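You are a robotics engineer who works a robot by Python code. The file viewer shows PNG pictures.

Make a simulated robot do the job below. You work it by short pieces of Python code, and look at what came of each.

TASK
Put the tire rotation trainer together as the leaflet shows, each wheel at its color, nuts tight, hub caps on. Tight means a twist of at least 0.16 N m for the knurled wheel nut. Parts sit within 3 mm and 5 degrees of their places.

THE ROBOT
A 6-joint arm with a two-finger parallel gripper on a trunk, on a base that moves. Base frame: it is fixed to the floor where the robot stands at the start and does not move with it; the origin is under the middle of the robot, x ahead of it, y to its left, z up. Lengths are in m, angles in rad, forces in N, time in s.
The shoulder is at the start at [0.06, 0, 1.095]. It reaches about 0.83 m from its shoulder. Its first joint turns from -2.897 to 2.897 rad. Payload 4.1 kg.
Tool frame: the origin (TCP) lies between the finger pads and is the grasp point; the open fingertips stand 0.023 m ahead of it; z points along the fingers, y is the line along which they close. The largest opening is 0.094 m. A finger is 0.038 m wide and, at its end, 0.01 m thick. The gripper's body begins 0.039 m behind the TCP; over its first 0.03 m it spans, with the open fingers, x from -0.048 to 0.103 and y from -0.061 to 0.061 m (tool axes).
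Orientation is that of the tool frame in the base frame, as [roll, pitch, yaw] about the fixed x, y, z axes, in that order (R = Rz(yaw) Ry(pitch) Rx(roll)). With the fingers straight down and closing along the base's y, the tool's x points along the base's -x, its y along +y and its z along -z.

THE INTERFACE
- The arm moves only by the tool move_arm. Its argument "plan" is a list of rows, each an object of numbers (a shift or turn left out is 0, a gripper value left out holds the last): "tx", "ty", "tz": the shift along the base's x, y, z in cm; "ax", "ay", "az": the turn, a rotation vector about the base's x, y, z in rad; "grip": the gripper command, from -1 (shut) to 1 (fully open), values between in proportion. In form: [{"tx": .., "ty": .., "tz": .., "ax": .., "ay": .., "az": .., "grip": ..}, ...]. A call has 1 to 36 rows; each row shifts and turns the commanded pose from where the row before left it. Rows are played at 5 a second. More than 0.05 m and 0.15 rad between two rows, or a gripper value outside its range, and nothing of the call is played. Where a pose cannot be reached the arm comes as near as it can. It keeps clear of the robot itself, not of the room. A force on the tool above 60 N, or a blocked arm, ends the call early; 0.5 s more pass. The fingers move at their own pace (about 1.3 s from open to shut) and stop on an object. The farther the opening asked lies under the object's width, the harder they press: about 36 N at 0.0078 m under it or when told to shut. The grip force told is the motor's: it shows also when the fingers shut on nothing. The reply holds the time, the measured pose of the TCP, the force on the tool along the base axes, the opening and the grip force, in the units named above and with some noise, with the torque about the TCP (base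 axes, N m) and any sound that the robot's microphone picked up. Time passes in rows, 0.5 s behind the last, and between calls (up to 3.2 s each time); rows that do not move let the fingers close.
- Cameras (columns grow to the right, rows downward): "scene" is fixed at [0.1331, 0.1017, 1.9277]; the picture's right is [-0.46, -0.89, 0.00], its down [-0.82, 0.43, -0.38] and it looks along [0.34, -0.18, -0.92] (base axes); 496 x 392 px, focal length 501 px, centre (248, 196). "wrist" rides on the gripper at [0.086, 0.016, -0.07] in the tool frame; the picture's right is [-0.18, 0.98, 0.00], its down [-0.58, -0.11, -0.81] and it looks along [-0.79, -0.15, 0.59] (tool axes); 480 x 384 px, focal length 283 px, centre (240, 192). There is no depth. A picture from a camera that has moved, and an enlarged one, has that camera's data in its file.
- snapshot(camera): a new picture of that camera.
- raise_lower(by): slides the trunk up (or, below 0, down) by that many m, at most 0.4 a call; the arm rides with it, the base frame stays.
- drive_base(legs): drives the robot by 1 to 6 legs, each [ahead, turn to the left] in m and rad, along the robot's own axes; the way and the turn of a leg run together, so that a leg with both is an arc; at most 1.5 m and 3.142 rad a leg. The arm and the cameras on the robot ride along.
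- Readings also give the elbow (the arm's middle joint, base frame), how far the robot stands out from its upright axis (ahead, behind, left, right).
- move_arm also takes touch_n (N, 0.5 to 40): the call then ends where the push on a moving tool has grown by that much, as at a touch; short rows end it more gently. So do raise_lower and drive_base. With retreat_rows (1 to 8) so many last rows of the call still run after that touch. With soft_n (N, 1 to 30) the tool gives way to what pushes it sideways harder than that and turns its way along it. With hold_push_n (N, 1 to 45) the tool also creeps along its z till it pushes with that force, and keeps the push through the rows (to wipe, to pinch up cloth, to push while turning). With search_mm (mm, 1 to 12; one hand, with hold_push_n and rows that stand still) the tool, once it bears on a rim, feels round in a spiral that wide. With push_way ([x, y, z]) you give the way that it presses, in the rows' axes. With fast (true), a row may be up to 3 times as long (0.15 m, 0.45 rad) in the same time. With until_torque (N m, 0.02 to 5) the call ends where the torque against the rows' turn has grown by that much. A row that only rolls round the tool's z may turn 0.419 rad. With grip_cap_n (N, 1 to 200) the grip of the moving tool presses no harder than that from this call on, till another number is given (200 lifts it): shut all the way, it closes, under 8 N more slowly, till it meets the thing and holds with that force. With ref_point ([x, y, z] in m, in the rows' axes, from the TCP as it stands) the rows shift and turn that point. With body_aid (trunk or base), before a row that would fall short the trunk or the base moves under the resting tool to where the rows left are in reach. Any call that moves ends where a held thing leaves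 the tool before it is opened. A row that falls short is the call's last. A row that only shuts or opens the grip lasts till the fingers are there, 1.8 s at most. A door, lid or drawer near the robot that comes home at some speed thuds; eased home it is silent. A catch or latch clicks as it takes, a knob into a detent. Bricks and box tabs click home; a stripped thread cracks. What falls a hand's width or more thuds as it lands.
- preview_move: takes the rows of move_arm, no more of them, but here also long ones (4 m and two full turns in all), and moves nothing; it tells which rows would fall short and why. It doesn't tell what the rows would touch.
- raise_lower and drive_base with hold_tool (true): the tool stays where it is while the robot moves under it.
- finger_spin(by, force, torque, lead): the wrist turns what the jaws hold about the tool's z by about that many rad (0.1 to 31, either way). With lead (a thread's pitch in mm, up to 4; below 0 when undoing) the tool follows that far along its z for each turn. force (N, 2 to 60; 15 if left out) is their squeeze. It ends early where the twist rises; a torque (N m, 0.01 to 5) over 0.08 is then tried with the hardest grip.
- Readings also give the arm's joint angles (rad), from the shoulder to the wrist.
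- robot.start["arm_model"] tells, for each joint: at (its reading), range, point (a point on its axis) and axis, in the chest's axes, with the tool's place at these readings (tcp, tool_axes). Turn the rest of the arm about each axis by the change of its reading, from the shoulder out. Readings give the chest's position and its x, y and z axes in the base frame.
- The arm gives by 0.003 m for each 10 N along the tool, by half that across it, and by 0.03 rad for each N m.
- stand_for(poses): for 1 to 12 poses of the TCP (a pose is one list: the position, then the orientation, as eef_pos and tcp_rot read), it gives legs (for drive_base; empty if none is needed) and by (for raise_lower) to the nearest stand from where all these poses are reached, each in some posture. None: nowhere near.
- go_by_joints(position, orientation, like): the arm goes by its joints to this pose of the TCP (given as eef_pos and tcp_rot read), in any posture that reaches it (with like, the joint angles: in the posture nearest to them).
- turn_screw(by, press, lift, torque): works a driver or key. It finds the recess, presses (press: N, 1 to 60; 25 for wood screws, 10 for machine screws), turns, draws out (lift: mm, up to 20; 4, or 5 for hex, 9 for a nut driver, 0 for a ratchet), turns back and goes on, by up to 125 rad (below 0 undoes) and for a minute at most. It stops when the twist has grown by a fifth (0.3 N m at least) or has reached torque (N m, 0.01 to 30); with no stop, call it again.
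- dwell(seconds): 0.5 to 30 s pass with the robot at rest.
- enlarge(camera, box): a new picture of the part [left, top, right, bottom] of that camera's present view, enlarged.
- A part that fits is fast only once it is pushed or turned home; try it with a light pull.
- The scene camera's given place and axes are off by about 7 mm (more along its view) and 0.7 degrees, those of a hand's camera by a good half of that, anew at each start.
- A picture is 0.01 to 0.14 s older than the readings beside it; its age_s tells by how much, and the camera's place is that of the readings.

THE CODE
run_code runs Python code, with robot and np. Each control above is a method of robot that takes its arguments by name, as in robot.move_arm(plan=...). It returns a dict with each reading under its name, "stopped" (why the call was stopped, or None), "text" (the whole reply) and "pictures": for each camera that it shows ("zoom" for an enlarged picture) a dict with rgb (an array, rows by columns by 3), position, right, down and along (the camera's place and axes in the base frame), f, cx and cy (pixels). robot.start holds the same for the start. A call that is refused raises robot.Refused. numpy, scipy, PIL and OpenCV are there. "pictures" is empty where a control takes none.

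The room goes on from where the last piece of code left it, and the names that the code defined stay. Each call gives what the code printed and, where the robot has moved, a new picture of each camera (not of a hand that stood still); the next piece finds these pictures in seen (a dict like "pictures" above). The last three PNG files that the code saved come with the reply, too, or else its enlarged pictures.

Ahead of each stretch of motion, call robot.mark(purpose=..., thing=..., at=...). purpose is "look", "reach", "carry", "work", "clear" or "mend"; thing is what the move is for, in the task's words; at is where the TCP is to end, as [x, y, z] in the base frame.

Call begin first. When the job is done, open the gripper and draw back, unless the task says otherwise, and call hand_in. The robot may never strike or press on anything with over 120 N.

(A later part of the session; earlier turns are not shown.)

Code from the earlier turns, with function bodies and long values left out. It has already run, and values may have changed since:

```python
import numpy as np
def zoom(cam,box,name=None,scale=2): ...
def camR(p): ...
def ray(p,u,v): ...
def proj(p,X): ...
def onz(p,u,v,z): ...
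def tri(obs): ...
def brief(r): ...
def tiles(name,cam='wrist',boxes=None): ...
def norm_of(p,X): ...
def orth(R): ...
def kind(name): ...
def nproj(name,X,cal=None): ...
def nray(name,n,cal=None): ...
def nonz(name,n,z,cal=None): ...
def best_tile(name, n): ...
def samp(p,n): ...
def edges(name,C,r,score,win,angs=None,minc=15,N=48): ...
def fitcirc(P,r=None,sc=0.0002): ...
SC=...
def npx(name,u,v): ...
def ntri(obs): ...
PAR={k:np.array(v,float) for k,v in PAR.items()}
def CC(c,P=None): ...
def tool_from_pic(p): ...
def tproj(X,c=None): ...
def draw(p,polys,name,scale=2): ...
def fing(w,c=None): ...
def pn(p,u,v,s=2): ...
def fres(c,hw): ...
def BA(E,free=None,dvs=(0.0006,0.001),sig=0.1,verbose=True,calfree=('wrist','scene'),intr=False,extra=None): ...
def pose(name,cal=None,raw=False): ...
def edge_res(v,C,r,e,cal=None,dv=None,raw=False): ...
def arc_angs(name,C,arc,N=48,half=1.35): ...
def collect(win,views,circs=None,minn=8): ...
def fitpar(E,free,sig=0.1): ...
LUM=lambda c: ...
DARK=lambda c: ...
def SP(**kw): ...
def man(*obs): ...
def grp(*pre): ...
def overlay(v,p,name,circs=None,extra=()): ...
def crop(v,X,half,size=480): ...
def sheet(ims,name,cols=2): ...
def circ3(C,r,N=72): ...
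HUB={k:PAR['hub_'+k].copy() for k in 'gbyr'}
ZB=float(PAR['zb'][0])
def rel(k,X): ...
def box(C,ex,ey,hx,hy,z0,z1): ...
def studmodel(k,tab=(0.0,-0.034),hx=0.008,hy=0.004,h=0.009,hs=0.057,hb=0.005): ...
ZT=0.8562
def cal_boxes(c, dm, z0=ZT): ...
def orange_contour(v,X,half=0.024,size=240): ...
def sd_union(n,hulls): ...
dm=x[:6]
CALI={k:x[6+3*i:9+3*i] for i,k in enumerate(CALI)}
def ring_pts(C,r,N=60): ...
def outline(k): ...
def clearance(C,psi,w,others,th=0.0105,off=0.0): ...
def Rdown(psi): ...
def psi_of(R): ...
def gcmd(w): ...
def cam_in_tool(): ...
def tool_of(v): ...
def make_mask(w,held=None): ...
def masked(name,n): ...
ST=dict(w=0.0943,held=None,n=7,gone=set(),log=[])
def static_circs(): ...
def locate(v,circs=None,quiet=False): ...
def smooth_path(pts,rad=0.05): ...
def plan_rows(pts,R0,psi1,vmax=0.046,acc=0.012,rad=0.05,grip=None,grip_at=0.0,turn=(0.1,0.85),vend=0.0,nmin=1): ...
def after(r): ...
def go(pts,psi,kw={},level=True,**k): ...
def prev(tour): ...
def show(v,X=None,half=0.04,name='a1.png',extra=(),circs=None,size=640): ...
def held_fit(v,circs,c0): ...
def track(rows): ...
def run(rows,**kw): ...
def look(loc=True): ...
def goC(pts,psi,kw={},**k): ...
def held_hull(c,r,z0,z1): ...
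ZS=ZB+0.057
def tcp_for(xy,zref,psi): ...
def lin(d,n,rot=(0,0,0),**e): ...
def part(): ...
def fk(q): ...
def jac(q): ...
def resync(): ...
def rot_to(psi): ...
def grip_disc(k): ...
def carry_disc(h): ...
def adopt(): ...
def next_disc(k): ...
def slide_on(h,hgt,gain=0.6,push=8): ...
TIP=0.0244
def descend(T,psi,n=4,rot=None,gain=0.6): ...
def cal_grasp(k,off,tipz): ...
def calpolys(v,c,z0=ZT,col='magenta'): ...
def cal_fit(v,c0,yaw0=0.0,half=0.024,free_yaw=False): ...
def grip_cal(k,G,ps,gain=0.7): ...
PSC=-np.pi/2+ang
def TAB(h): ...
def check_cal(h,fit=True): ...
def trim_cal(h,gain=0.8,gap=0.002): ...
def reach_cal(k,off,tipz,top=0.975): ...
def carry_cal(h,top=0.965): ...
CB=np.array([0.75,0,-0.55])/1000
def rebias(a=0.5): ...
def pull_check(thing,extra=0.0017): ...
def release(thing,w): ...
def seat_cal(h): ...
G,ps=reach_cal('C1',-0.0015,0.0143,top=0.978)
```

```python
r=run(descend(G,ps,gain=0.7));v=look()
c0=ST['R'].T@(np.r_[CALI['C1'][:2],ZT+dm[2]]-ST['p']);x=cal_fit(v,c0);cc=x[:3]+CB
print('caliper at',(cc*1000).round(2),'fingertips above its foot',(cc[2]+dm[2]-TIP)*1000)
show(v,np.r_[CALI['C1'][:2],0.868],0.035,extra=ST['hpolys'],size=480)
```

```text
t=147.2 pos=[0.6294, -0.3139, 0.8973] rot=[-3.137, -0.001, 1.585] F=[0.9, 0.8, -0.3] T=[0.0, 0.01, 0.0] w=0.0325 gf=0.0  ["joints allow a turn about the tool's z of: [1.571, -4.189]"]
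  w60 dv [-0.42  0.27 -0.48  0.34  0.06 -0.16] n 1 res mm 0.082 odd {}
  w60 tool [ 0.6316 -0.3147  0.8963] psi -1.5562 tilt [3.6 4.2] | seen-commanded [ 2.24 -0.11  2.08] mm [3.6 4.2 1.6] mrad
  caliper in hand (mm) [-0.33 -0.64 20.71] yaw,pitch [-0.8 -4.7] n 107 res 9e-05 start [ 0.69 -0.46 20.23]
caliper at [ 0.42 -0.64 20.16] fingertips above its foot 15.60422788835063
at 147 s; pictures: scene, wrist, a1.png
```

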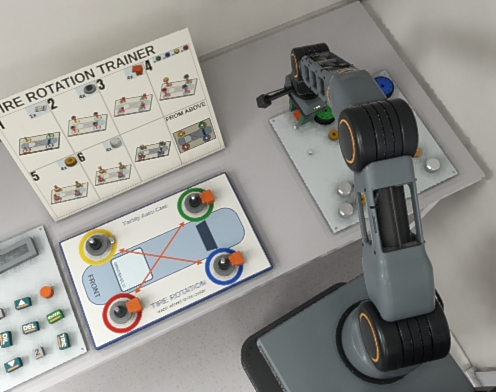

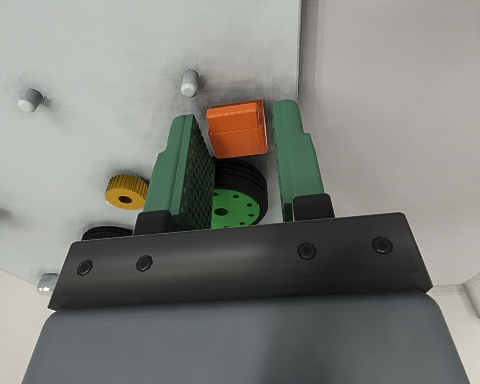

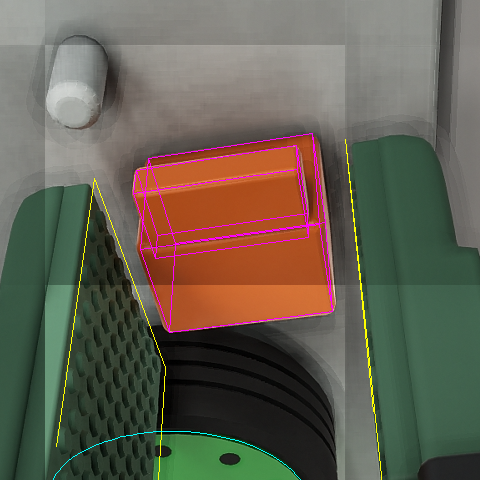

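```python
r=run([dict(tz=-0.12),dict(grip=-1)]);v=look()
x=cal_fit(v,np.r_[x[0],-0.0002,x[2]-0.0012]);ST['c']=x[:3]+CB;ST['held']=ST['hbox']
print('fingertips above its foot',(ST['c'][2]+dm[2]-TIP)*1000)
assert 0.021<r['grip_width']<0.026
rebias(0.6)
v=carry_cal('y',0.98)
```

```text
t=148.1 pos=[0.6302, -0.3156, 0.896] rot=[-3.139, -0.001, 1.585] F=[0.4, -0.3, 0.4] T=[0.0, 0.02, -0.05] w=0.0249 gf=35.7  ["joints allow a turn about the tool's z of: [1.571, -4.189]"]
  w61 dv [ 0.08  0.45 -1.    0.59  0.58  0.27] n 2 res mm 0.021 odd {}
  w61 tool [ 0.6314 -0.3149  0.8961] psi -1.5563 tilt [1.6 2.4] | seen-commanded [ 1.95 -0.28  3.1 ] mm [1.6 2.4 1.6] mrad
  caliper in hand (mm) [ 0.33 -0.67 20.36] yaw,pitch [ 1.4 -0.9] n 55 res 2e-05 start [-0.33 -0.2  19.51]
fingertips above its foot 15.259753236429477
t=152.1 pos=[0.5525, 0.2062, 0.9247] rot=[-3.135, 0.0, 1.522] F=[0.1, 0.0, 0.2] T=[0.0, 0.0, -0.02] w=0.0249 gf=36.1  ["joints allow a turn about the tool's z of: [0.698, -5.236]"]
  w62 dv [ 1.68  1.72 -0.24  0.73  0.18 -0.71] n 4 res mm 0.058 odd {}
  w62 tool [0.554  0.2068 0.9236] psi -1.6214 tilt [1.2 4.7] | seen-commanded [-0.93  1.23  1.2 ] mm [ 1.2  4.7 -0.2] mrad
  to tab (board x,y) -1.08 1.2 top above board 37.2 yaw off -0.0002
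at 152 s; pictures: scene, wrist, a1.png
```

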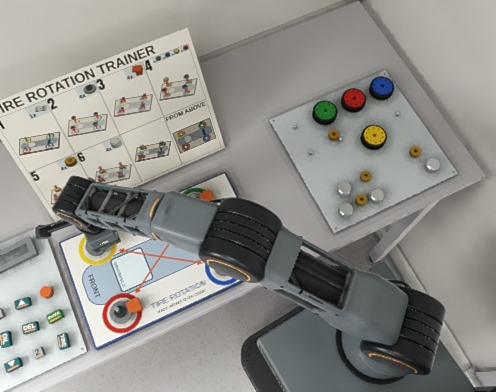

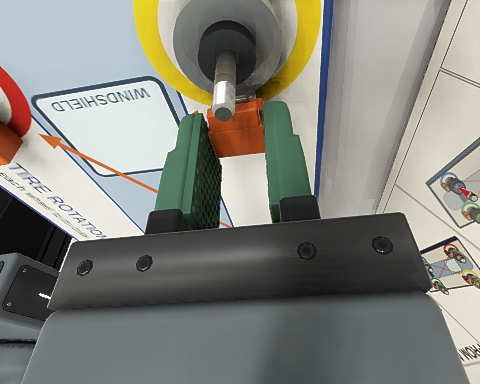

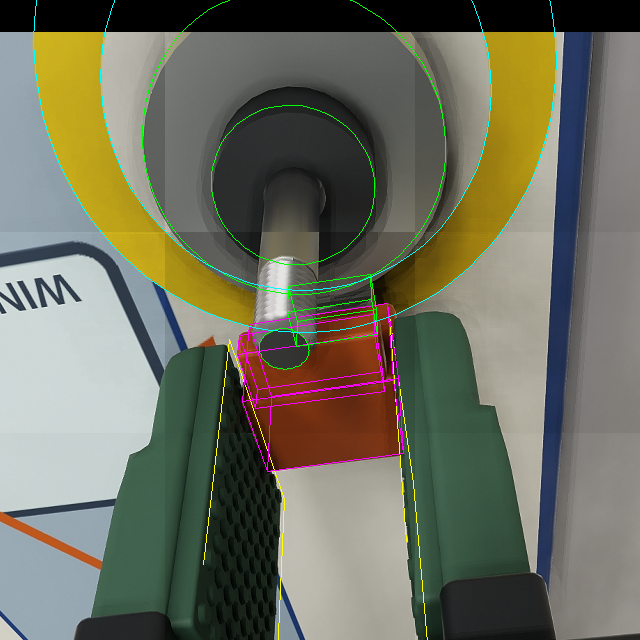

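```python
ST['c'][1]=-0.0002
f=seat_cal('y')
```

```text
t=152.9 pos=[0.5537, 0.2031, 0.9159] rot=[-3.135, 0.001, 1.522] F=[-0.4, -0.5, 0.3] T=[0.01, -0.01, 0.01] w=0.0249 gf=36.1  ["joints allow a turn about the tool's z of: [0.698, -5.236]"]
  w63 dv [ 1.14  1.71 -0.13  0.31  0.78 -1.17] n 3 res mm 0.037 odd {}
  w63 tool [0.5558 0.2059 0.9154] psi -1.6215 tilt [0.6 5.9] | seen-commanded [0.5  1.11 0.19] mm [ 0.6  5.9 -0.3] mrad
  to tab (board x,y) 1.17 0.42 top above board 28.99 yaw off -0.0003
t=155.8 pos=[0.5531, 0.2039, 0.9063] rot=[-3.132, -0.004, 1.522] F=[-5.1, -4.0, 4.0] T=[-0.05, -0.01, -0.02] w=0.0249 gf=36.2 | STOP stopped in row 6: it sank and bears again, or is held from two sides; the commanded pose is now the measured one ['mean force: [-1.44, -1.61, 9.16]', "joints allow a turn about the tool's z of: [0.698, -5.236]", 'the tool went since the first touch: [-0.0008, -0.0008, -0.0068]', 'heard: snap', 'stopped in row 6: it sank and bears again, or is held from two sides; the commanded pose is now the measured one']
  w64 dv [ 1.1   1.4  -0.93  0.32  1.39  1.08] n 3 res mm 0.059 odd {}
  w64 tool [0.5546 0.2052 0.9059] psi -1.6223 tilt [7.1 8.2] | seen-commanded [-0.66  0.37 -9.33] mm [ 7.1  8.2 -1.1] mrad
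  to tab (board x,y) -0.01 -0.25 top above board 19.49 yaw off -0.0011
t=156.8 pos=[0.5531, 0.204, 0.9063] rot=[-3.132, -0.002, 1.522] F=[-4.0, -1.3, -3.9] T=[-0.02, 0.01, -0.02] w=0.0249 gf=35.9  ['mean force: [-3.76, -2.27, -3.02]', "joints allow a turn about the tool's z of: [0.698, -5.236]"]
  pull [-3.76, -2.27, -3.02] rose 0.0
at 157 s; pictures: scene, wrist, a1.png
```

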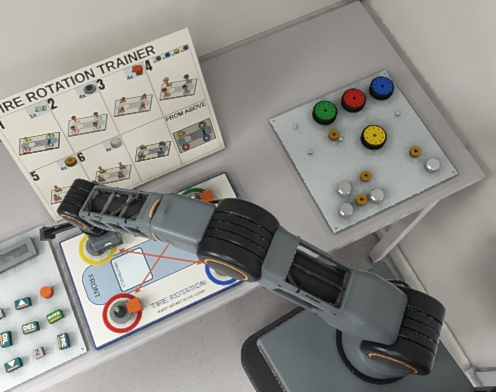

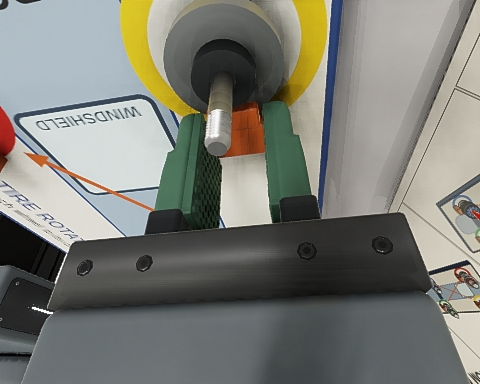

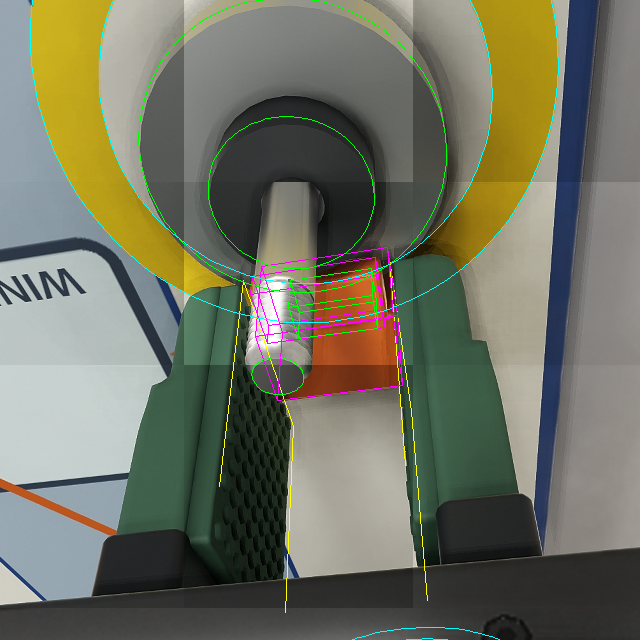

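```python
release('brake caliper',0.036)
PSW=-1.0;ZW=ZT+0.0065+TIP
def reach_wheel(k,top=0.98,psi=None):
    P=PAR['wh_'+k];psi=PSW if psi is None else psi
    robot.mark(purpose='reach',thing=NAME[k]+' wheel',at=[*P,ZW])
    r=goC([[*ST['C'][:2],top],[*P,top-0.008],[*P,0.918]],psi,rad=[0.025,0.045],grip=gcmd(0.071),grip_at=0.2)
    v=look();show(v,np.r_[P,0.87],0.06,size=480)
NAME=dict(g='green',b='blue',y='yellow',r='red')
reach_wheel('g')
```

```text
t=158.0 pos=[0.5531, 0.2042, 0.9062] rot=[-3.133, -0.004, 1.522] F=[-0.6, -0.1, -0.6] T=[0.0, -0.03, 0.01] w=0.0361 gf=0.0  ['mean force: [-0.27, -0.69, 0.19]', "joints allow a turn about the tool's z of: [0.698, -5.236]"]
  w65 dv [ 1.1   1.36 -0.95  0.27  1.32  0.98] n 3 res mm 0.054 odd {}
  w65 tool [0.5546 0.2054 0.9059] psi -1.6225 tilt [7.9 6. ] | seen-commanded [-0.06  0.22 -2.93] mm [ 0.8 -2.2 -0.2] mrad
t=162.3 pos=[0.6074, -0.3703, 0.919] rot=[3.141, 0.005, 2.145] F=[0.0, -0.3, -0.2] T=[0.02, -0.01, 0.01] w=0.0709 gf=0.1  ["joints allow a turn about the tool's z of: [2.269, -3.491]"]
  w66 dv [ 0.04  1.06 -0.72  0.38 -1.19  2.35] n 4 res mm 0.066 odd {}
  w66 tool [ 0.6092 -0.3694  0.9188] psi -0.9961 tilt [-1.2 -2.1] | seen-commanded [-1.21 -0.63  0.84] mm [-1.2 -2.1  3.9] mrad
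at 162 s; pictures: scene, wrist, a1.png
```

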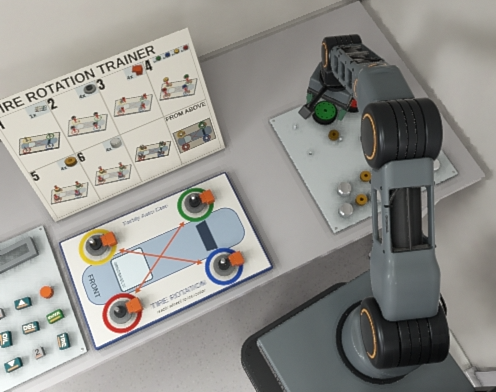

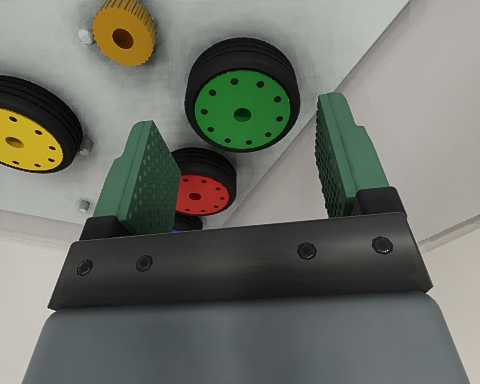

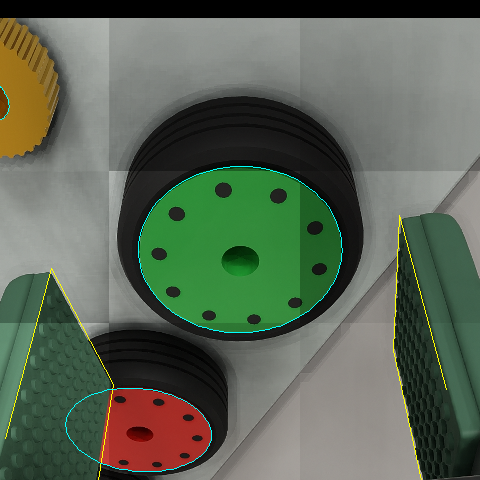

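```python
def WHEEL_C(k): return [(0,0.0244,SC[k],'all',25)]
def grip_wheel(k,psi=None):
    P=PAR['wh_'+k];psi=PSW if psi is None else psi
    r=run(descend([*P,ZW],psi));v=look()
    e=ST['R'].T@(np.r_[P,ZW]-ST['p']);print('  off (tool)',(e*1000).round(2))
    assert abs(e[1])<0.0025 and abs(e[0])<0.004 and abs(e[2])<0.003
    c0=ST['R'].T@(np.r_[P,0.878]-ST['p']);c0[1]=-0.0002;rebias(0.4)
    r=run([dict(grip=-1)]);ST['gone'].add('wh_'+k);assert 0.055<r['grip_width']<0.062
    v=look();c=held_fit(v,WHEEL_C(k),c0);ST['held']=held_hull(c,0.031,0,0.0225)
def carry_wheel(k,psi=None,top=0.985):
    psi=PSW if psi is None else psi
    T=tcp_for(HUB[k],ZS+0.0218+0.009,psi)
    robot.mark(purpose='carry',thing=NAME[k]+' wheel',at=list(tcp_for(HUB[k],ZB+0.043,psi)))
    r=goC([[*ST['C'][:2],top],[*T[:2],top+0.003],T],psi,rad=[0.065,0.04])
    v=look();c=held_fit(v,WHEEL_C(k),ST['c']);print('to stud',(part()[:2]-HUB[k])*1000,'gap',part()[2]-0.0218-ZS)
    show(v,np.r_[HUB[k],0.92],0.07,extra=ST['hpolys']+[(nproj(v,q),'lime') for q in studmodel(k)[:5]],size=480)
grip_wheel('g');carry_wheel('g',top=0.98)
```

```text
t=163.5 pos=[0.6111, -0.3682, 0.889] rot=[3.141, 0.005, 2.145] F=[0.7, 0.0, 0.8] T=[-0.02, 0.02, -0.04] w=0.0709 gf=0.0  ["joints allow a turn about the tool's z of: [2.269, -3.491]"]
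  w67 dv [ 0.19 -0.18 -0.68  1.36 -2.25  1.64] n 3 res mm 0.064 odd {}
  w67 tool [ 0.6113 -0.368   0.8876] psi -0.9956 tilt [-0.8 -3.6] | seen-commanded [0.16 0.4  1.01] mm [-0.8 -3.6  4.4] mrad
  off (tool) [-0.17 -1.17  0.5 ]
t=164.7 pos=[0.6111, -0.3683, 0.8889] rot=[3.141, 0.005, 2.145] F=[-0.1, 0.6, 0.1] T=[0.03, 0.02, 0.0] w=0.0585 gf=35.7  ['mean force: [-0.33, 0.2, 0.3]', "joints allow a turn about the tool's z of: [2.269, -3.491]"]
  w68 dv [ 0.36 -0.33 -1.43 -1.19  0.3   1.97] n 2 res mm 0.043 odd {}
  w68 tool [ 0.6113 -0.3685  0.8868] psi -0.9953 tilt [-3.8 -1. ] | seen-commanded [ 0.09 -0.22 -0.18] mm [-3.8 -1.   4.7] mrad
  held at (tool frame, mm) [ 0.62 -0.21  9.01] res [(60, 0.07)] world [ 0.6107 -0.3681  0.8778]
t=167.9 pos=[0.544, 0.0097, 0.9658] rot=[3.141, 0.005, 2.145] F=[-0.3, 0.1, -1.0] T=[0.04, 0.02, 0.02] w=0.0585 gf=35.4  ["joints allow a turn about the tool's z of: [1.571, -4.363]"]
  w69 dv [ 0.47  1.47  0.8  -1.23  0.49  2.08] n 3 res mm 0.04 odd {}
  w69 tool [0.5464 0.0096 0.9656] psi -0.9982 tilt [-2.8 -0.9] | seen-commanded [ 1.5  -0.12  2.11] mm [-2.8 -0.9  1.8] mrad
  held at (tool frame, mm) [ 0.61 -0.2   9.02] res [(60, 0.06)] world [0.5459 0.01   0.9565]
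to stud [ 1.52040377 -0.14485395] gap 0.011097253027163911
at 168 s; pictures: scene, wrist, a1.png
```

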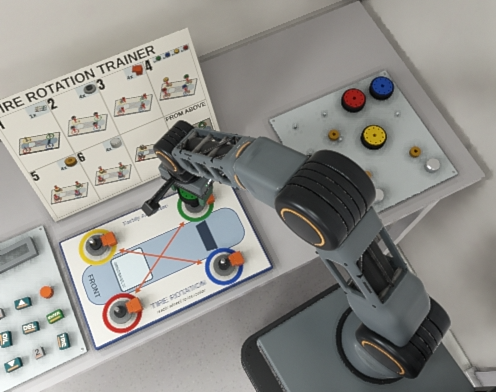

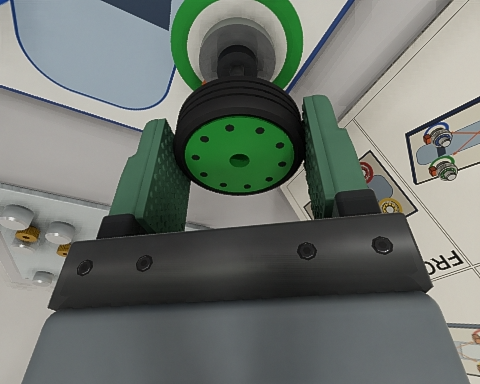

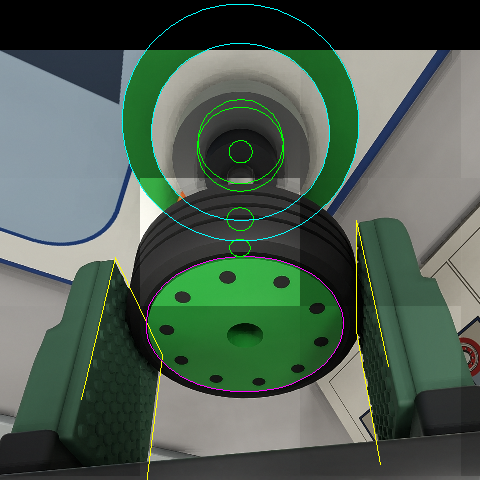

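```python
slide_on('g',0.0218,gain=0.65)
```

```text
t=168.6 pos=[0.5422, 0.0087, 0.9574] rot=[3.141, 0.005, 2.145] F=[-0.5, -0.1, -1.6] T=[0.01, -0.03, -0.01] w=0.0585 gf=36.3  ["joints allow a turn about the tool's z of: [1.571, -4.363]"]
t=174.1 pos=[0.5441, 0.0089, 0.9197] rot=[-3.138, 0.003, 2.144] F=[-0.9, -0.5, -0.2] T=[-0.01, -0.03, -0.03] w=0.0585 gf=36.3 | STOP stopped in row 12: it sank and bears again, or is held from two sides; the commanded pose is now the measured one ['mean force: [-0.44, -0.09, 3.09]', "joints allow a turn about the tool's z of: [1.571, -4.363]", 'the tool went since the first touch: [0.0, 0.0009, -0.0221]', 'stopped in row 12: it sank and bears again, or is held from two sides; the commanded pose is now the measured one']
  w70 dv [-0.1   1.72 -1.87  1.01  0.22  0.12] n 2 res mm 0.07 odd {}
  w70 tool [0.5452 0.0104 0.9194] psi -0.9985 tilt [-3.1  2.8] | seen-commanded [  1.21   0.62 -34.97] mm [-3.1  2.8  1.5] mrad
to stud [0.21724096 0.68936469] top above board 0.04372017311876775
at 174 s; pictures: scene, wrist, a1.png
```

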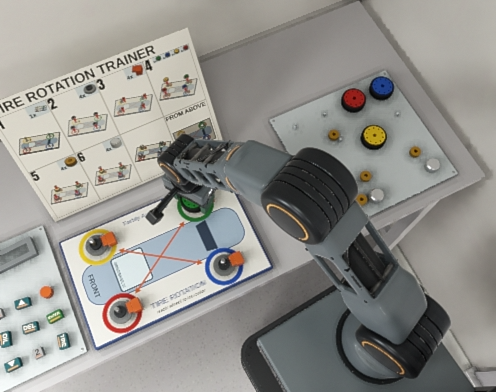

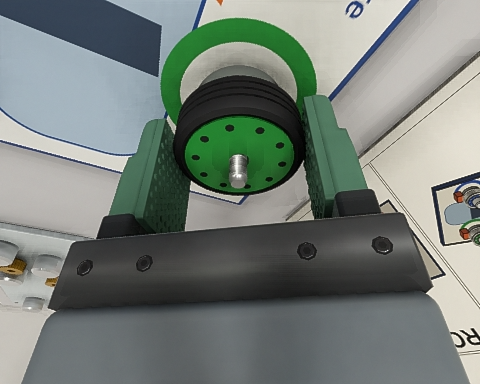

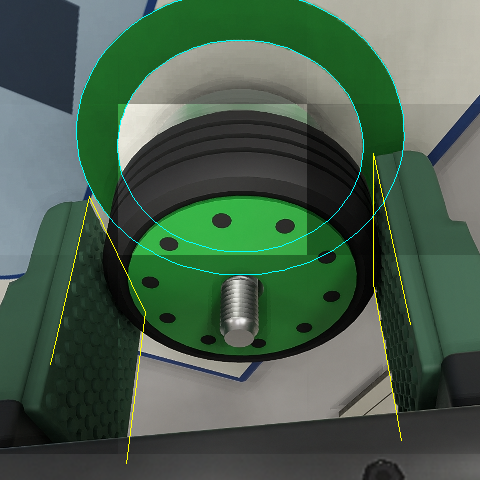

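```python
robot.mark(purpose='work',thing='green wheel (press home)',at=list(ST['p']))
r=run([{}]*6,hold_push_n=37)
v=look();c=held_fit(v,WHEEL_C('g'),ST['c']);print('top above board',part()[2]-ZB)
show(v,np.r_[HUB['g'],0.9],0.055,size=400)
```

```text
t=175.5 pos=[0.5441, 0.0093, 0.9189] rot=[3.14, 0.003, 2.146] F=[-5.6, -2.2, 34.5] T=[-0.04, 0.24, -0.04] w=0.0585 gf=36.0  ['mean force: [-3.52, -2.07, 26.52]', "joints allow a turn about the tool's z of: [1.571, -4.363]"]
  w71 dv [ 0.96  1.44 -0.9   0.72 -0.06  0.3 ] n 2 res mm 0.067 odd {}
  w71 tool [0.5451 0.0104 0.9185] psi -0.9979 tilt [-1.  -1.9] | seen-commanded [-0.06 -0.02 -0.84] mm [ 2.  -4.8  0.6] mrad
  held at (tool frame, mm) [ 0.6  -0.22  8.31] res [(59, 0.07)] world [0.5446 0.0108 0.9102]
top above board 0.0435885677548129
at 176 s; pictures: scene, wrist, a1.png
```

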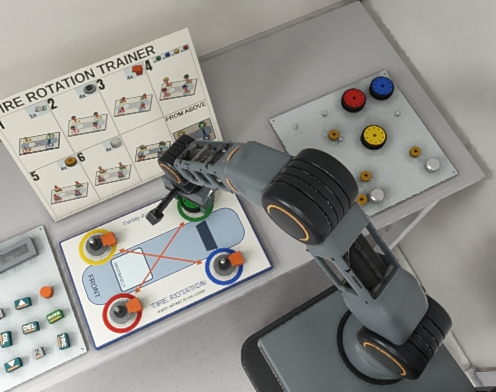

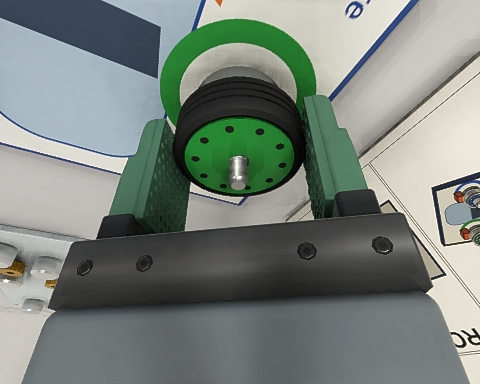

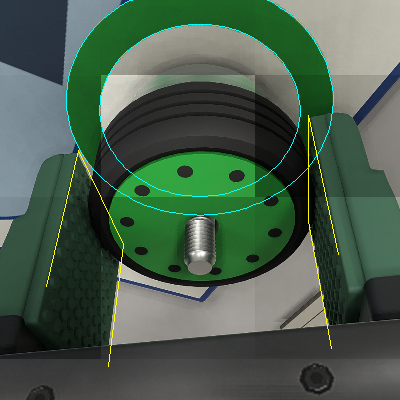

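```python
r=run(lin([0,0,0.0098],2))
release('green wheel',0.071)
reach_wheel('b',top=0.975);grip_wheel('b');carry_wheel('b',top=0.98)
```

```text
t=176.1 pos=[0.5442, 0.0093, 0.9189] rot=[-3.138, 0.002, 2.145] F=[-6.3, -2.9, 11.9] T=[0.0, -0.06, -0.01] w=0.0585 gf=36.1  ["joints allow a turn about the tool's z of: [1.571, -4.363]"]
t=177.8 pos=[0.5442, 0.0094, 0.9193] rot=[-3.136, 0.002, 2.145] F=[-0.1, -0.2, 0.1] T=[-0.03, 0.0, 0.02] w=0.0704 gf=0.0  ['mean force: [-0.12, -0.07, -0.28]', "joints allow a turn about the tool's z of: [1.571, -4.363]"]
  w72 dv [ 1.19  0.62 -0.59  0.22  0.02  0.28] n 2 res mm 0.074 odd {}
  w72 tool [0.5451 0.0105 0.919 ] psi -0.9978 tilt [-1.2  2.6] | seen-commanded [ -0.03   0.04 -10.15] mm [ 1.9 -0.3  0.7] mrad
t=181.8 pos=[0.6026, -0.5295, 0.9127] rot=[-3.136, 0.002, 2.146] F=[0.5, -0.8, -0.4] T=[0.02, -0.01, 0.02] w=0.0704 gf=0.1  ["joints allow a turn about the tool's z of: [2.618, -3.316]"]
  w73 dv [ 1.23  0.41 -0.88  1.66  0.13  0.44] n 2 res mm 0.046 odd {}
  w73 tool [ 0.6033 -0.5285  0.9119] psi -0.9981 tilt [-1.5  4.6] | seen-commanded [-0.87  0.27 -6.12] mm [-1.5  4.6  1.9] mrad
t=182.9 pos=[0.6027, -0.5288, 0.8861] rot=[-3.136, 0.002, 2.146] F=[-0.4, 0.0, 0.1] T=[-0.01, -0.04, 0.0] w=0.0704 gf=0.1  ["joints allow a turn about the tool's z of: [2.618, -3.316]"]
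  w74 dv [-0.8   0.74 -0.99  1.31  1.4   1.18] n 2 res mm 0.059 odd {}
  w74 tool [ 0.6047 -0.5293  0.8849] psi -0.9968 tilt [-1.4  3.7] | seen-commanded [ 0.03 -0.28 -5.89] mm [-1.4  3.7  3.2] mrad
  off (tool) [ 0.67 -0.23 -2.21]
t=184.2 pos=[0.6028, -0.5289, 0.8862] rot=[-3.138, 0.002, 2.146] F=[0.0, 0.2, 0.0] T=[0.0, -0.02, -0.01] w=0.0584 gf=36.5  ['mean force: [-0.19, 0.07, 0.02]', "joints allow a turn about the tool's z of: [2.618, -3.316]"]
  w75 dv [-1.04  0.97 -0.87  0.25  0.31  0.07] n 1 res mm 0.023 odd {}
  w75 tool [ 0.6045 -0.5292  0.8852] psi -0.9977 tilt [-2.2  1.8] | seen-commanded [-0.25 -0.14 -3.17] mm [-2.2  1.8  2.3] mrad
  held at (tool frame, mm) [ 1.16 -0.22  6.58] res [(59, 0.06)] world [ 0.6036 -0.5284  0.8787]
t=188.5 pos=[0.3867, 0.0164, 0.9587] rot=[-3.138, 0.002, 2.146] F=[0.0, 0.6, 0.0] T=[-0.03, 0.02, 0.01] w=0.0584 gf=36.4  ["joints allow a turn about the tool's z of: [1.396, -4.538]"]
  w76 dv [-0.09  1.67 -0.18  0.55 -0.76  1.32] n 4 res mm 0.051 odd {}
  w76 tool [0.3873 0.0178 0.958 ] psi -0.9979 tilt [-3.4  3.6] | seen-commanded [-2.    0.63 -3.05] mm [-3.4  3.6  2.1] mrad
  held at (tool frame, mm) [ 1.15 -0.23  6.59] res [(59, 0.07)] world [0.3864 0.0186 0.9514]
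to stud [-2.02669476  0.5937279 ] gap 0.005942219232286328
at 188 s; pictures: scene, wrist, a1.png
```

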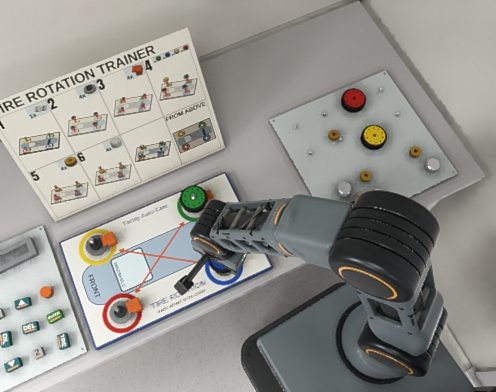

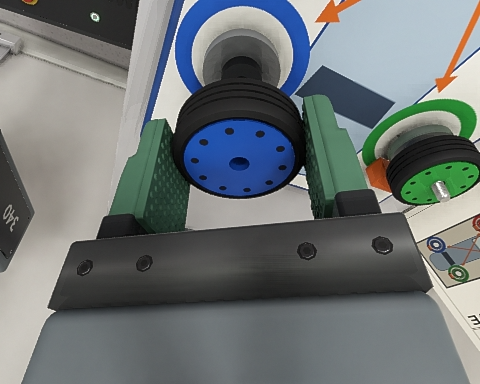

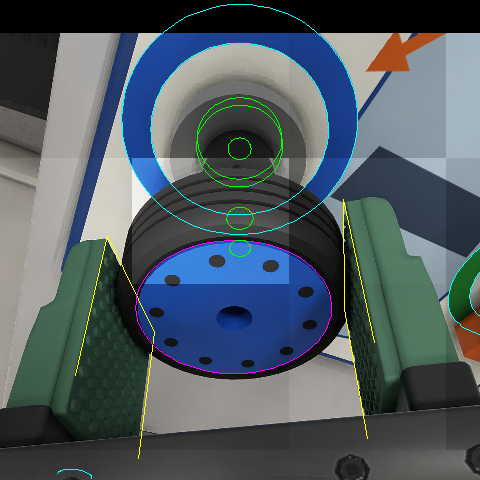

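```python
def shrink(e,b=0.001): return e-0.5*np.clip(e,-b,b)
def descend(T,psi,n=4,rot=None,gain=None):
    ST['C']=ST['C']+shrink(ST['p']-ST['C']);d=np.asarray(T,float)-ST['C'];a=rot_to(psi) if rot is None else rot
    w=np.array({3:[0.35,0.45,0.2],4:[0.22,0.36,0.28,0.14]}[n]);wl=np.array([0.6,0.4,0,0])[:n]
    rows=[]
    for k in range(n): rows+=lin([d[0]*wl[k],d[1]*wl[k],d[2]*w[k]],1,a*wl[k])
    return rows
def slide_on(h,hgt,push=8):
    e=shrink(HUB[h]-part()[:2]);gap=part()[2]-hgt-ZS
    r=run(lin([*e,-(gap-0.002)*0.55],1)+lin([0,0,-(gap-0.002)*0.45],1))
    r=run([{}]*8,hold_push_n=push,search_mm=3)
    v=look();adopt();print('to stud',(part()[:2]-HUB[h])*1000,'top above board',part()[2]-ZB)
    show(v,np.r_[HUB[h],0.895],0.055,size=480)
slide_on('b',0.0218)
```

```text
t=189.3 pos=[0.387, 0.0154, 0.9552] rot=[-3.138, 0.002, 2.146] F=[-0.5, 0.8, -0.8] T=[0.05, 0.0, -0.05] w=0.0584 gf=36.1  ["joints allow a turn about the tool's z of: [1.396, -4.538]"]
t=196.4 pos=[0.3884, 0.0172, 0.9178] rot=[-3.14, 0.006, 2.145] F=[1.1, -5.3, 0.7] T=[-0.05, 0.04, -0.01] w=0.0584 gf=35.8 | STOP stopped in row 8: it sank and bears again, or is held from two sides; the commanded pose is now the measured one ['mean force: [-0.38, 0.17, 3.71]', "joints allow a turn about the tool's z of: [1.396, -4.538]", 'the tool went since the first touch: [-0.0006, 0.0011, 0.0001]', 'stopped in row 8: it sank and bears again, or is held from two sides; the commanded pose is now the measured one']
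  w77 dv [ 1.34  1.87 -1.21  0.75 -1.06  0.89] n 4 res mm 0.051 odd {}
  w77 tool [0.3888 0.0183 0.9172] psi -0.9988 tilt [-3.9 -0. ] | seen-commanded [ -2.02   1.45 -39.87] mm [-3.9 -0.   1.2] mrad
to stud [-0.49213174  1.11831397] top above board 0.04398127202008517
at 196 s; pictures: scene, wrist, a1.png
```

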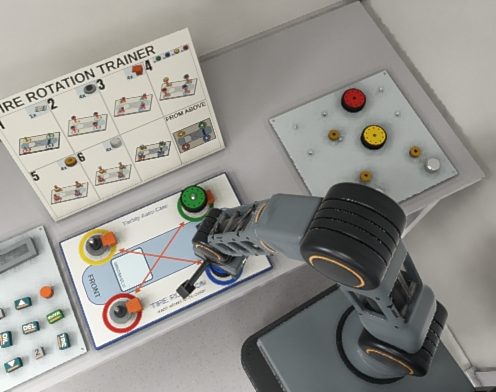

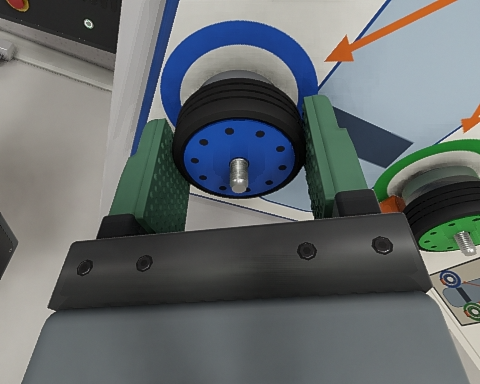

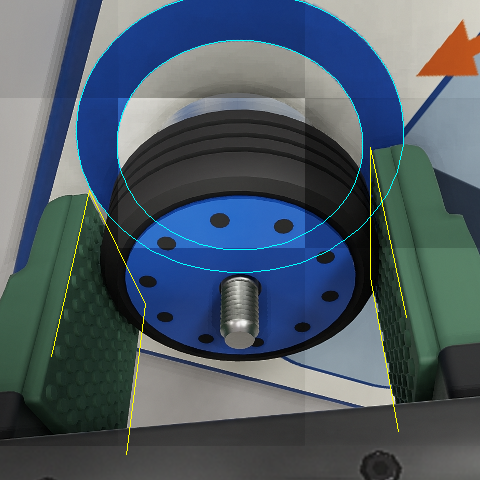

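```python
release('blue wheel',0.071)
PSW=-0.75
reach_wheel('y',top=0.975);grip_wheel('y');carry_wheel('y',top=0.985)
```

```text
t=197.7 pos=[0.3886, 0.017, 0.9177] rot=[-3.14, 0.006, 2.145] F=[0.5, 0.5, 1.9] T=[-0.02, -0.01, -0.02] w=0.0705 gf=0.1  ['mean force: [-0.37, -0.09, 0.21]', "joints allow a turn about the tool's z of: [1.396, -4.538]"]
  w78 dv [ 1.35  1.83 -1.14  0.94 -0.81  0.72] n 4 res mm 0.055 odd {}
  w78 tool [0.389  0.0182 0.9172] psi -0.9986 tilt [-2.9  0.1] | seen-commanded [ 0.21 -0.16 -0.02] mm [1.  0.2 0.2] mrad
t=201.2 pos=[0.496, -0.4357, 0.9183] rot=[-3.141, 0.001, 2.392] F=[0.5, 0.8, -0.5] T=[0.0, 0.01, 0.03] w=0.0705 gf=0.1  ["joints allow a turn about the tool's z of: [2.793, -3.142]"]
  w79 dv [-0.27 -0.34  0.11 -0.4   1.98 -0.47] n 4 res mm 0.066 odd {}
  w79 tool [ 0.4979 -0.4348  0.9171] psi -0.7513 tilt [1.  0.5] | seen-commanded [-0.73  1.18 -0.89] mm [ 1.1  0.5 -1.3] mrad
t=202.4 pos=[0.4964, -0.4378, 0.8854] rot=[-3.141, 0.001, 2.392] F=[-0.3, -0.5, 0.1] T=[0.0, -0.01, 0.02] w=0.0705 gf=0.0  ["joints allow a turn about the tool's z of: [2.793, -3.142]"]
  w80 dv [-0.6   1.11  0.69  1.43  0.58 -0.11] n 3 res mm 0.047 odd {}
  w80 tool [ 0.4979 -0.4362  0.8858] psi -0.7507 tilt [2.3 1.6] | seen-commanded [-0.77 -0.24 -1.27] mm [ 2.3  1.6 -0.7] mrad
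  off (tool) [-0.4   0.7  -1.27]
t=203.5 pos=[0.4963, -0.4378, 0.8856] rot=[-3.141, 0.003, 2.392] F=[0.4, 0.6, 0.5] T=[0.02, -0.01, -0.02] w=0.0586 gf=36.2  ['mean force: [-0.08, 0.0, 0.2]', "joints allow a turn about the tool's z of: [2.793, -3.142]"]
  w81 dv [-0.69  1.05  0.69  0.93 -0.23  0.02] n 2 res mm 0.034 odd {}
  w81 tool [ 0.4978 -0.4363  0.8861] psi -0.7505 tilt [1.  0.5] | seen-commanded [-0.56 -0.19 -0.51] mm [ 1.   0.5 -0.5] mrad
  held at (tool frame, mm) [ 0.19 -0.2   7.62] res [(59, 0.06)] world [ 0.4975 -0.4363  0.8785]
t=208.1 pos=[0.5531, 0.2411, 0.9627] rot=[-3.141, 0.003, 2.392] F=[-0.1, -0.6, -1.0] T=[-0.01, 0.01, 0.02] w=0.0586 gf=35.8  ["joints allow a turn about the tool's z of: [1.396, -4.363]"]
  w82 dv [ 1.46  1.99 -0.35 -0.43 -0.46  0.16] n 3 res mm 0.044 odd {}
  w82 tool [0.5545 0.2417 0.9638] psi -0.7517 tilt [-1.5 -0.1] | seen-commanded [-1.8   1.53  1.71] mm [-1.5 -0.1 -1.7] mrad
  held at (tool frame, mm) [ 0.27 -0.2   7.5 ] res [(59, 0.07)] world [0.5542 0.2417 0.9563]
to stud [-1.86253071  1.57876718] gap 0.010824760870952299
at 208 s; pictures: scene, wrist, a1.png
```

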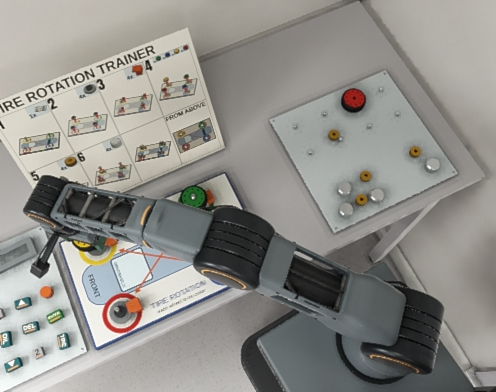

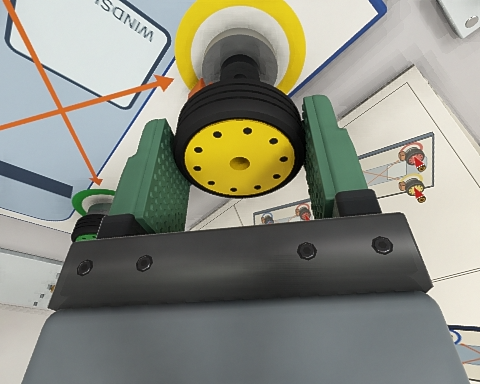

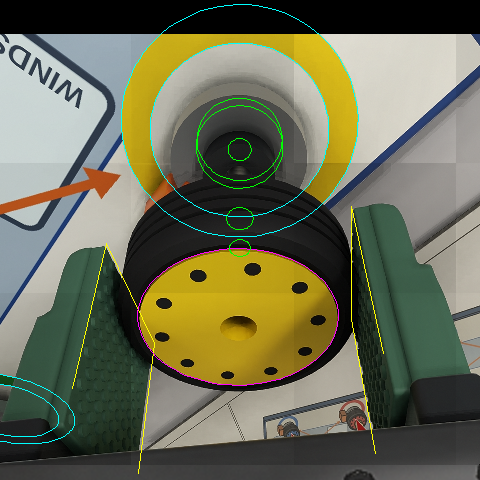

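```python
slide_on('y',0.0218)
```

```text
t=208.9 pos=[0.5567, 0.2375, 0.9558] rot=[-3.141, 0.003, 2.392] F=[0.4, -0.4, -1.3] T=[0.0, -0.03, 0.01] w=0.0586 gf=35.7  ["joints allow a turn about the tool's z of: [1.396, -4.363]"]
t=212.7 pos=[0.5554, 0.2397, 0.9412] rot=[-3.139, 0.003, 2.392] F=[-0.5, -0.1, 0.8] T=[0.02, 0.02, -0.03] w=0.0586 gf=36.0 | STOP stopped in row 8: it sank and bears again, or is held from two sides; the commanded pose is now the measured one ['mean force: [-0.07, -0.08, 4.47]', "joints allow a turn about the tool's z of: [1.396, -4.363]", 'the tool went since the first touch: [-0.0005, 0.0012, -0.013]', 'stopped in row 8: it sank and bears again, or is held from two sides; the commanded pose is now the measured one']
  w83 dv [ 0.62  1.88 -1.3  -1.3   0.    0.35] n 3 res mm 0.057 odd {}
  w83 tool [0.5568 0.2405 0.9404] psi -0.7518 tilt [-2.2  1.8] | seen-commanded [ -0.85   1.44 -12.87] mm [-2.2  1.8 -1.8] mrad
to stud [0.44361235 0.40481638] top above board 0.06622157794635708
at 213 s; pictures: scene, wrist, a1.png
```

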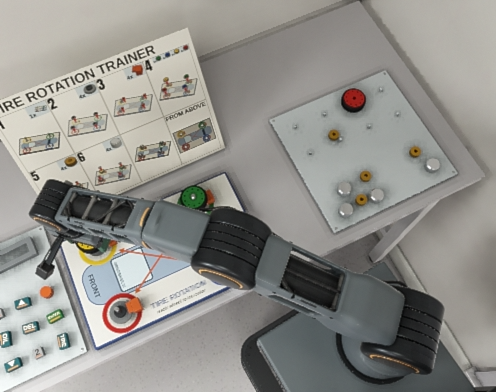

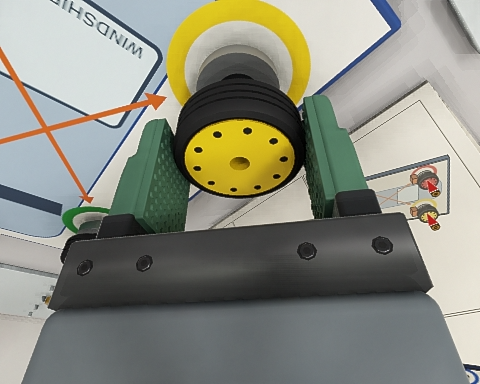

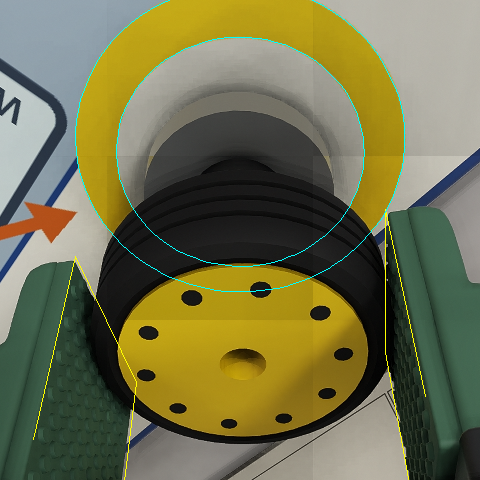

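```python
def feel_on(h,push=8,s=2):
    r=run([{}]*6,hold_push_n=push,search_mm=s)
    v=look();adopt();print('to stud',(part()[:2]-HUB[h])*1000,'top above board',part()[2]-ZB)
    show(v,np.r_[HUB[h],0.895],0.055,size=480)
feel_on('y')
```

```text
t=218.7 pos=[0.5543, 0.2402, 0.9179] rot=[-3.141, 0.003, 2.392] F=[0.6, -0.8, 1.1] T=[-0.02, 0.01, -0.02] w=0.0586 gf=35.5 | STOP stopped in row 6: it sank and bears again, or is held from two sides; the commanded pose is now the measured one ['mean force: [-0.32, -0.33, 5.18]', "joints allow a turn about the tool's z of: [1.396, -4.363]", 'the tool went since the first touch: [-0.001, 0.0007, -0.0222]', 'stopped in row 6: it sank and bears again, or is held from two sides; the commanded pose is now the measured one']
  w84 dv [ 0.66  0.58 -0.61  0.25  0.12  0.19] n 2 res mm 0.053 odd {}
  w84 tool [0.5558 0.2411 0.9179] psi -0.7525 tilt [-1.5 -1.7] | seen-commanded [ -1.07   0.52 -22.48] mm [ 0.7 -3.5 -0.7] mrad
to stud [-0.59668716  0.93349474] top above board 0.04373796347610304
at 219 s; pictures: scene, wrist, a1.png
```

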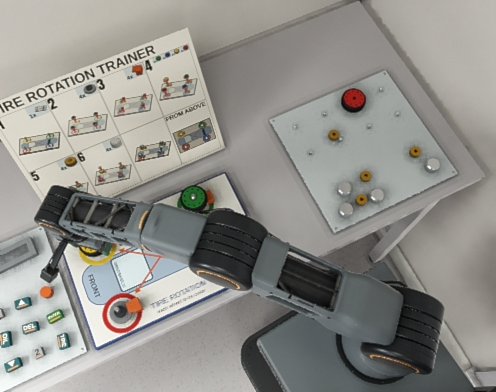

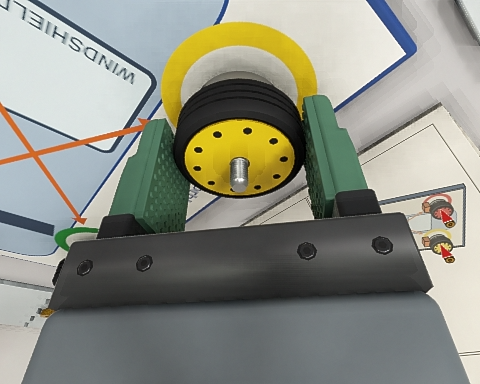

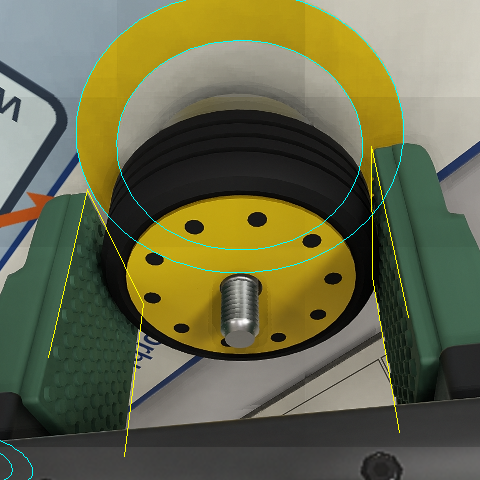

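```python
release('yellow wheel',0.071)
PSW=-0.4
reach_wheel('r',top=0.98);grip_wheel('r');carry_wheel('r',top=0.985)
```

```text
t=219.4 pos=[0.5542, 0.2404, 0.9178] rot=[-3.141, 0.003, 2.392] F=[0.2, -0.5, 0.0] T=[-0.02, -0.01, -0.03] w=0.0704 gf=0.0  ['mean force: [0.17, -0.16, 0.43]', "joints allow a turn about the tool's z of: [1.396, -4.363]"]
  w85 dv [ 0.65  0.53 -0.54  0.5   0.13  0.18] n 2 res mm 0.063 odd {}
  w85 tool [0.5556 0.2413 0.9178] psi -0.7523 tilt [-1.5 -1.6] | seen-commanded [-0.11  0.26 -0.04] mm [-0.   0.1  0.1] mrad
t=224.0 pos=[0.607, -0.4506, 0.9177] rot=[3.139, 0.001, 2.747] F=[-0.1, -0.7, 0.7] T=[0.02, 0.02, 0.03] w=0.0704 gf=0.1  ["joints allow a turn about the tool's z of: [3.142, -2.793]"]
  w86 dv [-0.92  0.02  1.2   0.97  0.55 -0.1 ] n 1 res mm 0.055 odd {}
  w86 tool [ 0.6078 -0.4509  0.9175] psi -0.3977 tilt [2.7 0.1] | seen-commanded [ 0.51 -2.09 -0.54] mm [2.7 0.1 2.3] mrad
t=225.2 pos=[0.6051, -0.4506, 0.8877] rot=[3.139, 0.003, 2.747] F=[0.2, -0.1, 0.7] T=[-0.03, 0.0, -0.01] w=0.0704 gf=0.1  ["joints allow a turn about the tool's z of: [3.142, -2.793]"]
  w87 dv [-0.05  0.43 -0.29  1.6   1.32  0.07] n 1 res mm 0.067 odd {}
  w87 tool [ 0.6063 -0.4497  0.8869] psi -0.3948 tilt [ 3.6 -0.3] | seen-commanded [-1.06 -0.91 -0.16] mm [ 3.6 -0.3  5.2] mrad
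  off (tool) [-0.63  1.25 -0.15]
t=226.8 pos=[0.6051, -0.4504, 0.8875] rot=[3.139, 0.001, 2.747] F=[-0.4, 1.0, 0.5] T=[0.0, -0.02, 0.02] w=0.0582 gf=36.1  ['mean force: [0.15, 0.23, -0.03]', "joints allow a turn about the tool's z of: [3.142, -2.793]"]
no features
  w88 tool [ 0.6064 -0.4501  0.8873] psi -0.3949 tilt [ 1.7 -1.2] | seen-commanded [-0.52 -0.92  0.27] mm [ 1.7 -1.2  5.1] mrad
  held at (tool frame, mm) [-0.02 -0.17  8.18] res [(59, 0.08)] world [ 0.6063 -0.4502  0.8791]
t=231.5 pos=[0.3992, 0.2488, 0.9627] rot=[3.139, 0.003, 2.747] F=[-0.4, 1.3, 0.1] T=[0.05, 0.0, -0.01] w=0.0582 gf=35.7  ["joints allow a turn about the tool's z of: [1.571, -4.363]"]
  w89 dv [-0.48  1.8  -0.46 -0.58  0.24  1.44] n 4 res mm 0.044 odd {}
  w89 tool [0.4007 0.2493 0.9626] psi -0.3962 tilt [ 0.4 -1. ] | seen-commanded [ 0.61  1.14 -0.02] mm [ 0.4 -1.   3.8] mrad
  held at (tool frame, mm) [-0.06 -0.22  8.16] res [(59, 0.08)] world [0.4007 0.2491 0.9544]
to stud [0.63843305 1.08313465] gap 0.00899305292539243
at 232 s; pictures: scene, wrist, a1.png
```

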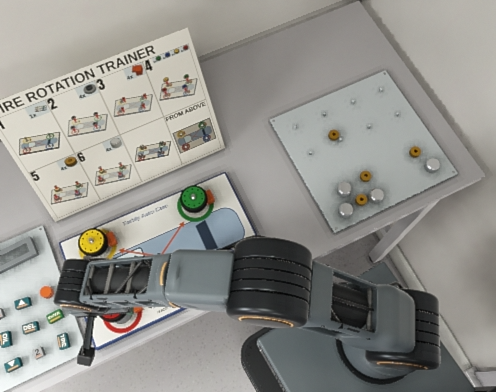

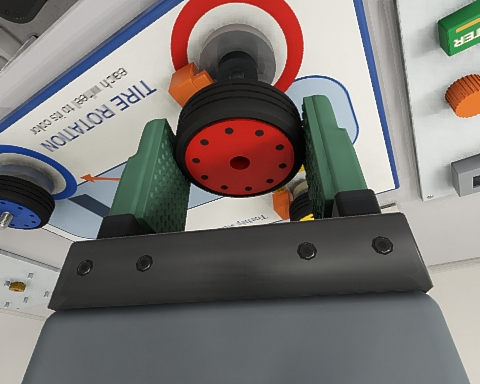

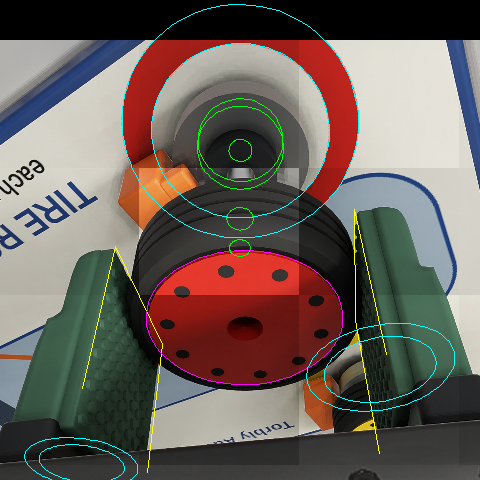

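```python
slide_on('r',0.0218)
if 0.06<part()[2]-ZB<0.07: feel_on('r')
```

```text
t=232.4 pos=[0.3992, 0.2468, 0.9565] rot=[3.139, 0.003, 2.747] F=[0.5, 0.2, -0.3] T=[0.02, 0.04, -0.01] w=0.0582 gf=35.8  ["joints allow a turn about the tool's z of: [1.571, -4.363]"]
t=240.0 pos=[0.3976, 0.2487, 0.9199] rot=[3.139, 0.009, 2.748] F=[-0.2, 0.6, 0.7] T=[0.0, 0.03, 0.01] w=0.0582 gf=35.8 | STOP stopped in row 8: it sank and bears again, or is held from two sides; the commanded pose is now the measured one ['mean force: [-0.74, -0.54, 4.34]', "joints allow a turn about the tool's z of: [1.571, -4.363]", 'the tool went since the first touch: [-0.0008, -0.0001, -0.0221]', 'stopped in row 8: it sank and bears again, or is held from two sides; the commanded pose is now the measured one']
  w90 dv [-0.29  2.18 -0.13 -1.86  0.09  0.95] n 4 res mm 0.053 odd {}
  w90 tool [0.3992 0.249  0.9188] psi -0.3966 tilt [-1.5 -7.7] | seen-commanded [ -0.62   1.43 -36.81] mm [-1.5 -7.7  3.4] mrad
to stud [-0.86302013  0.77420435] top above board 0.04401398131628209
at 240 s; pictures: scene, wrist, a1.png
```

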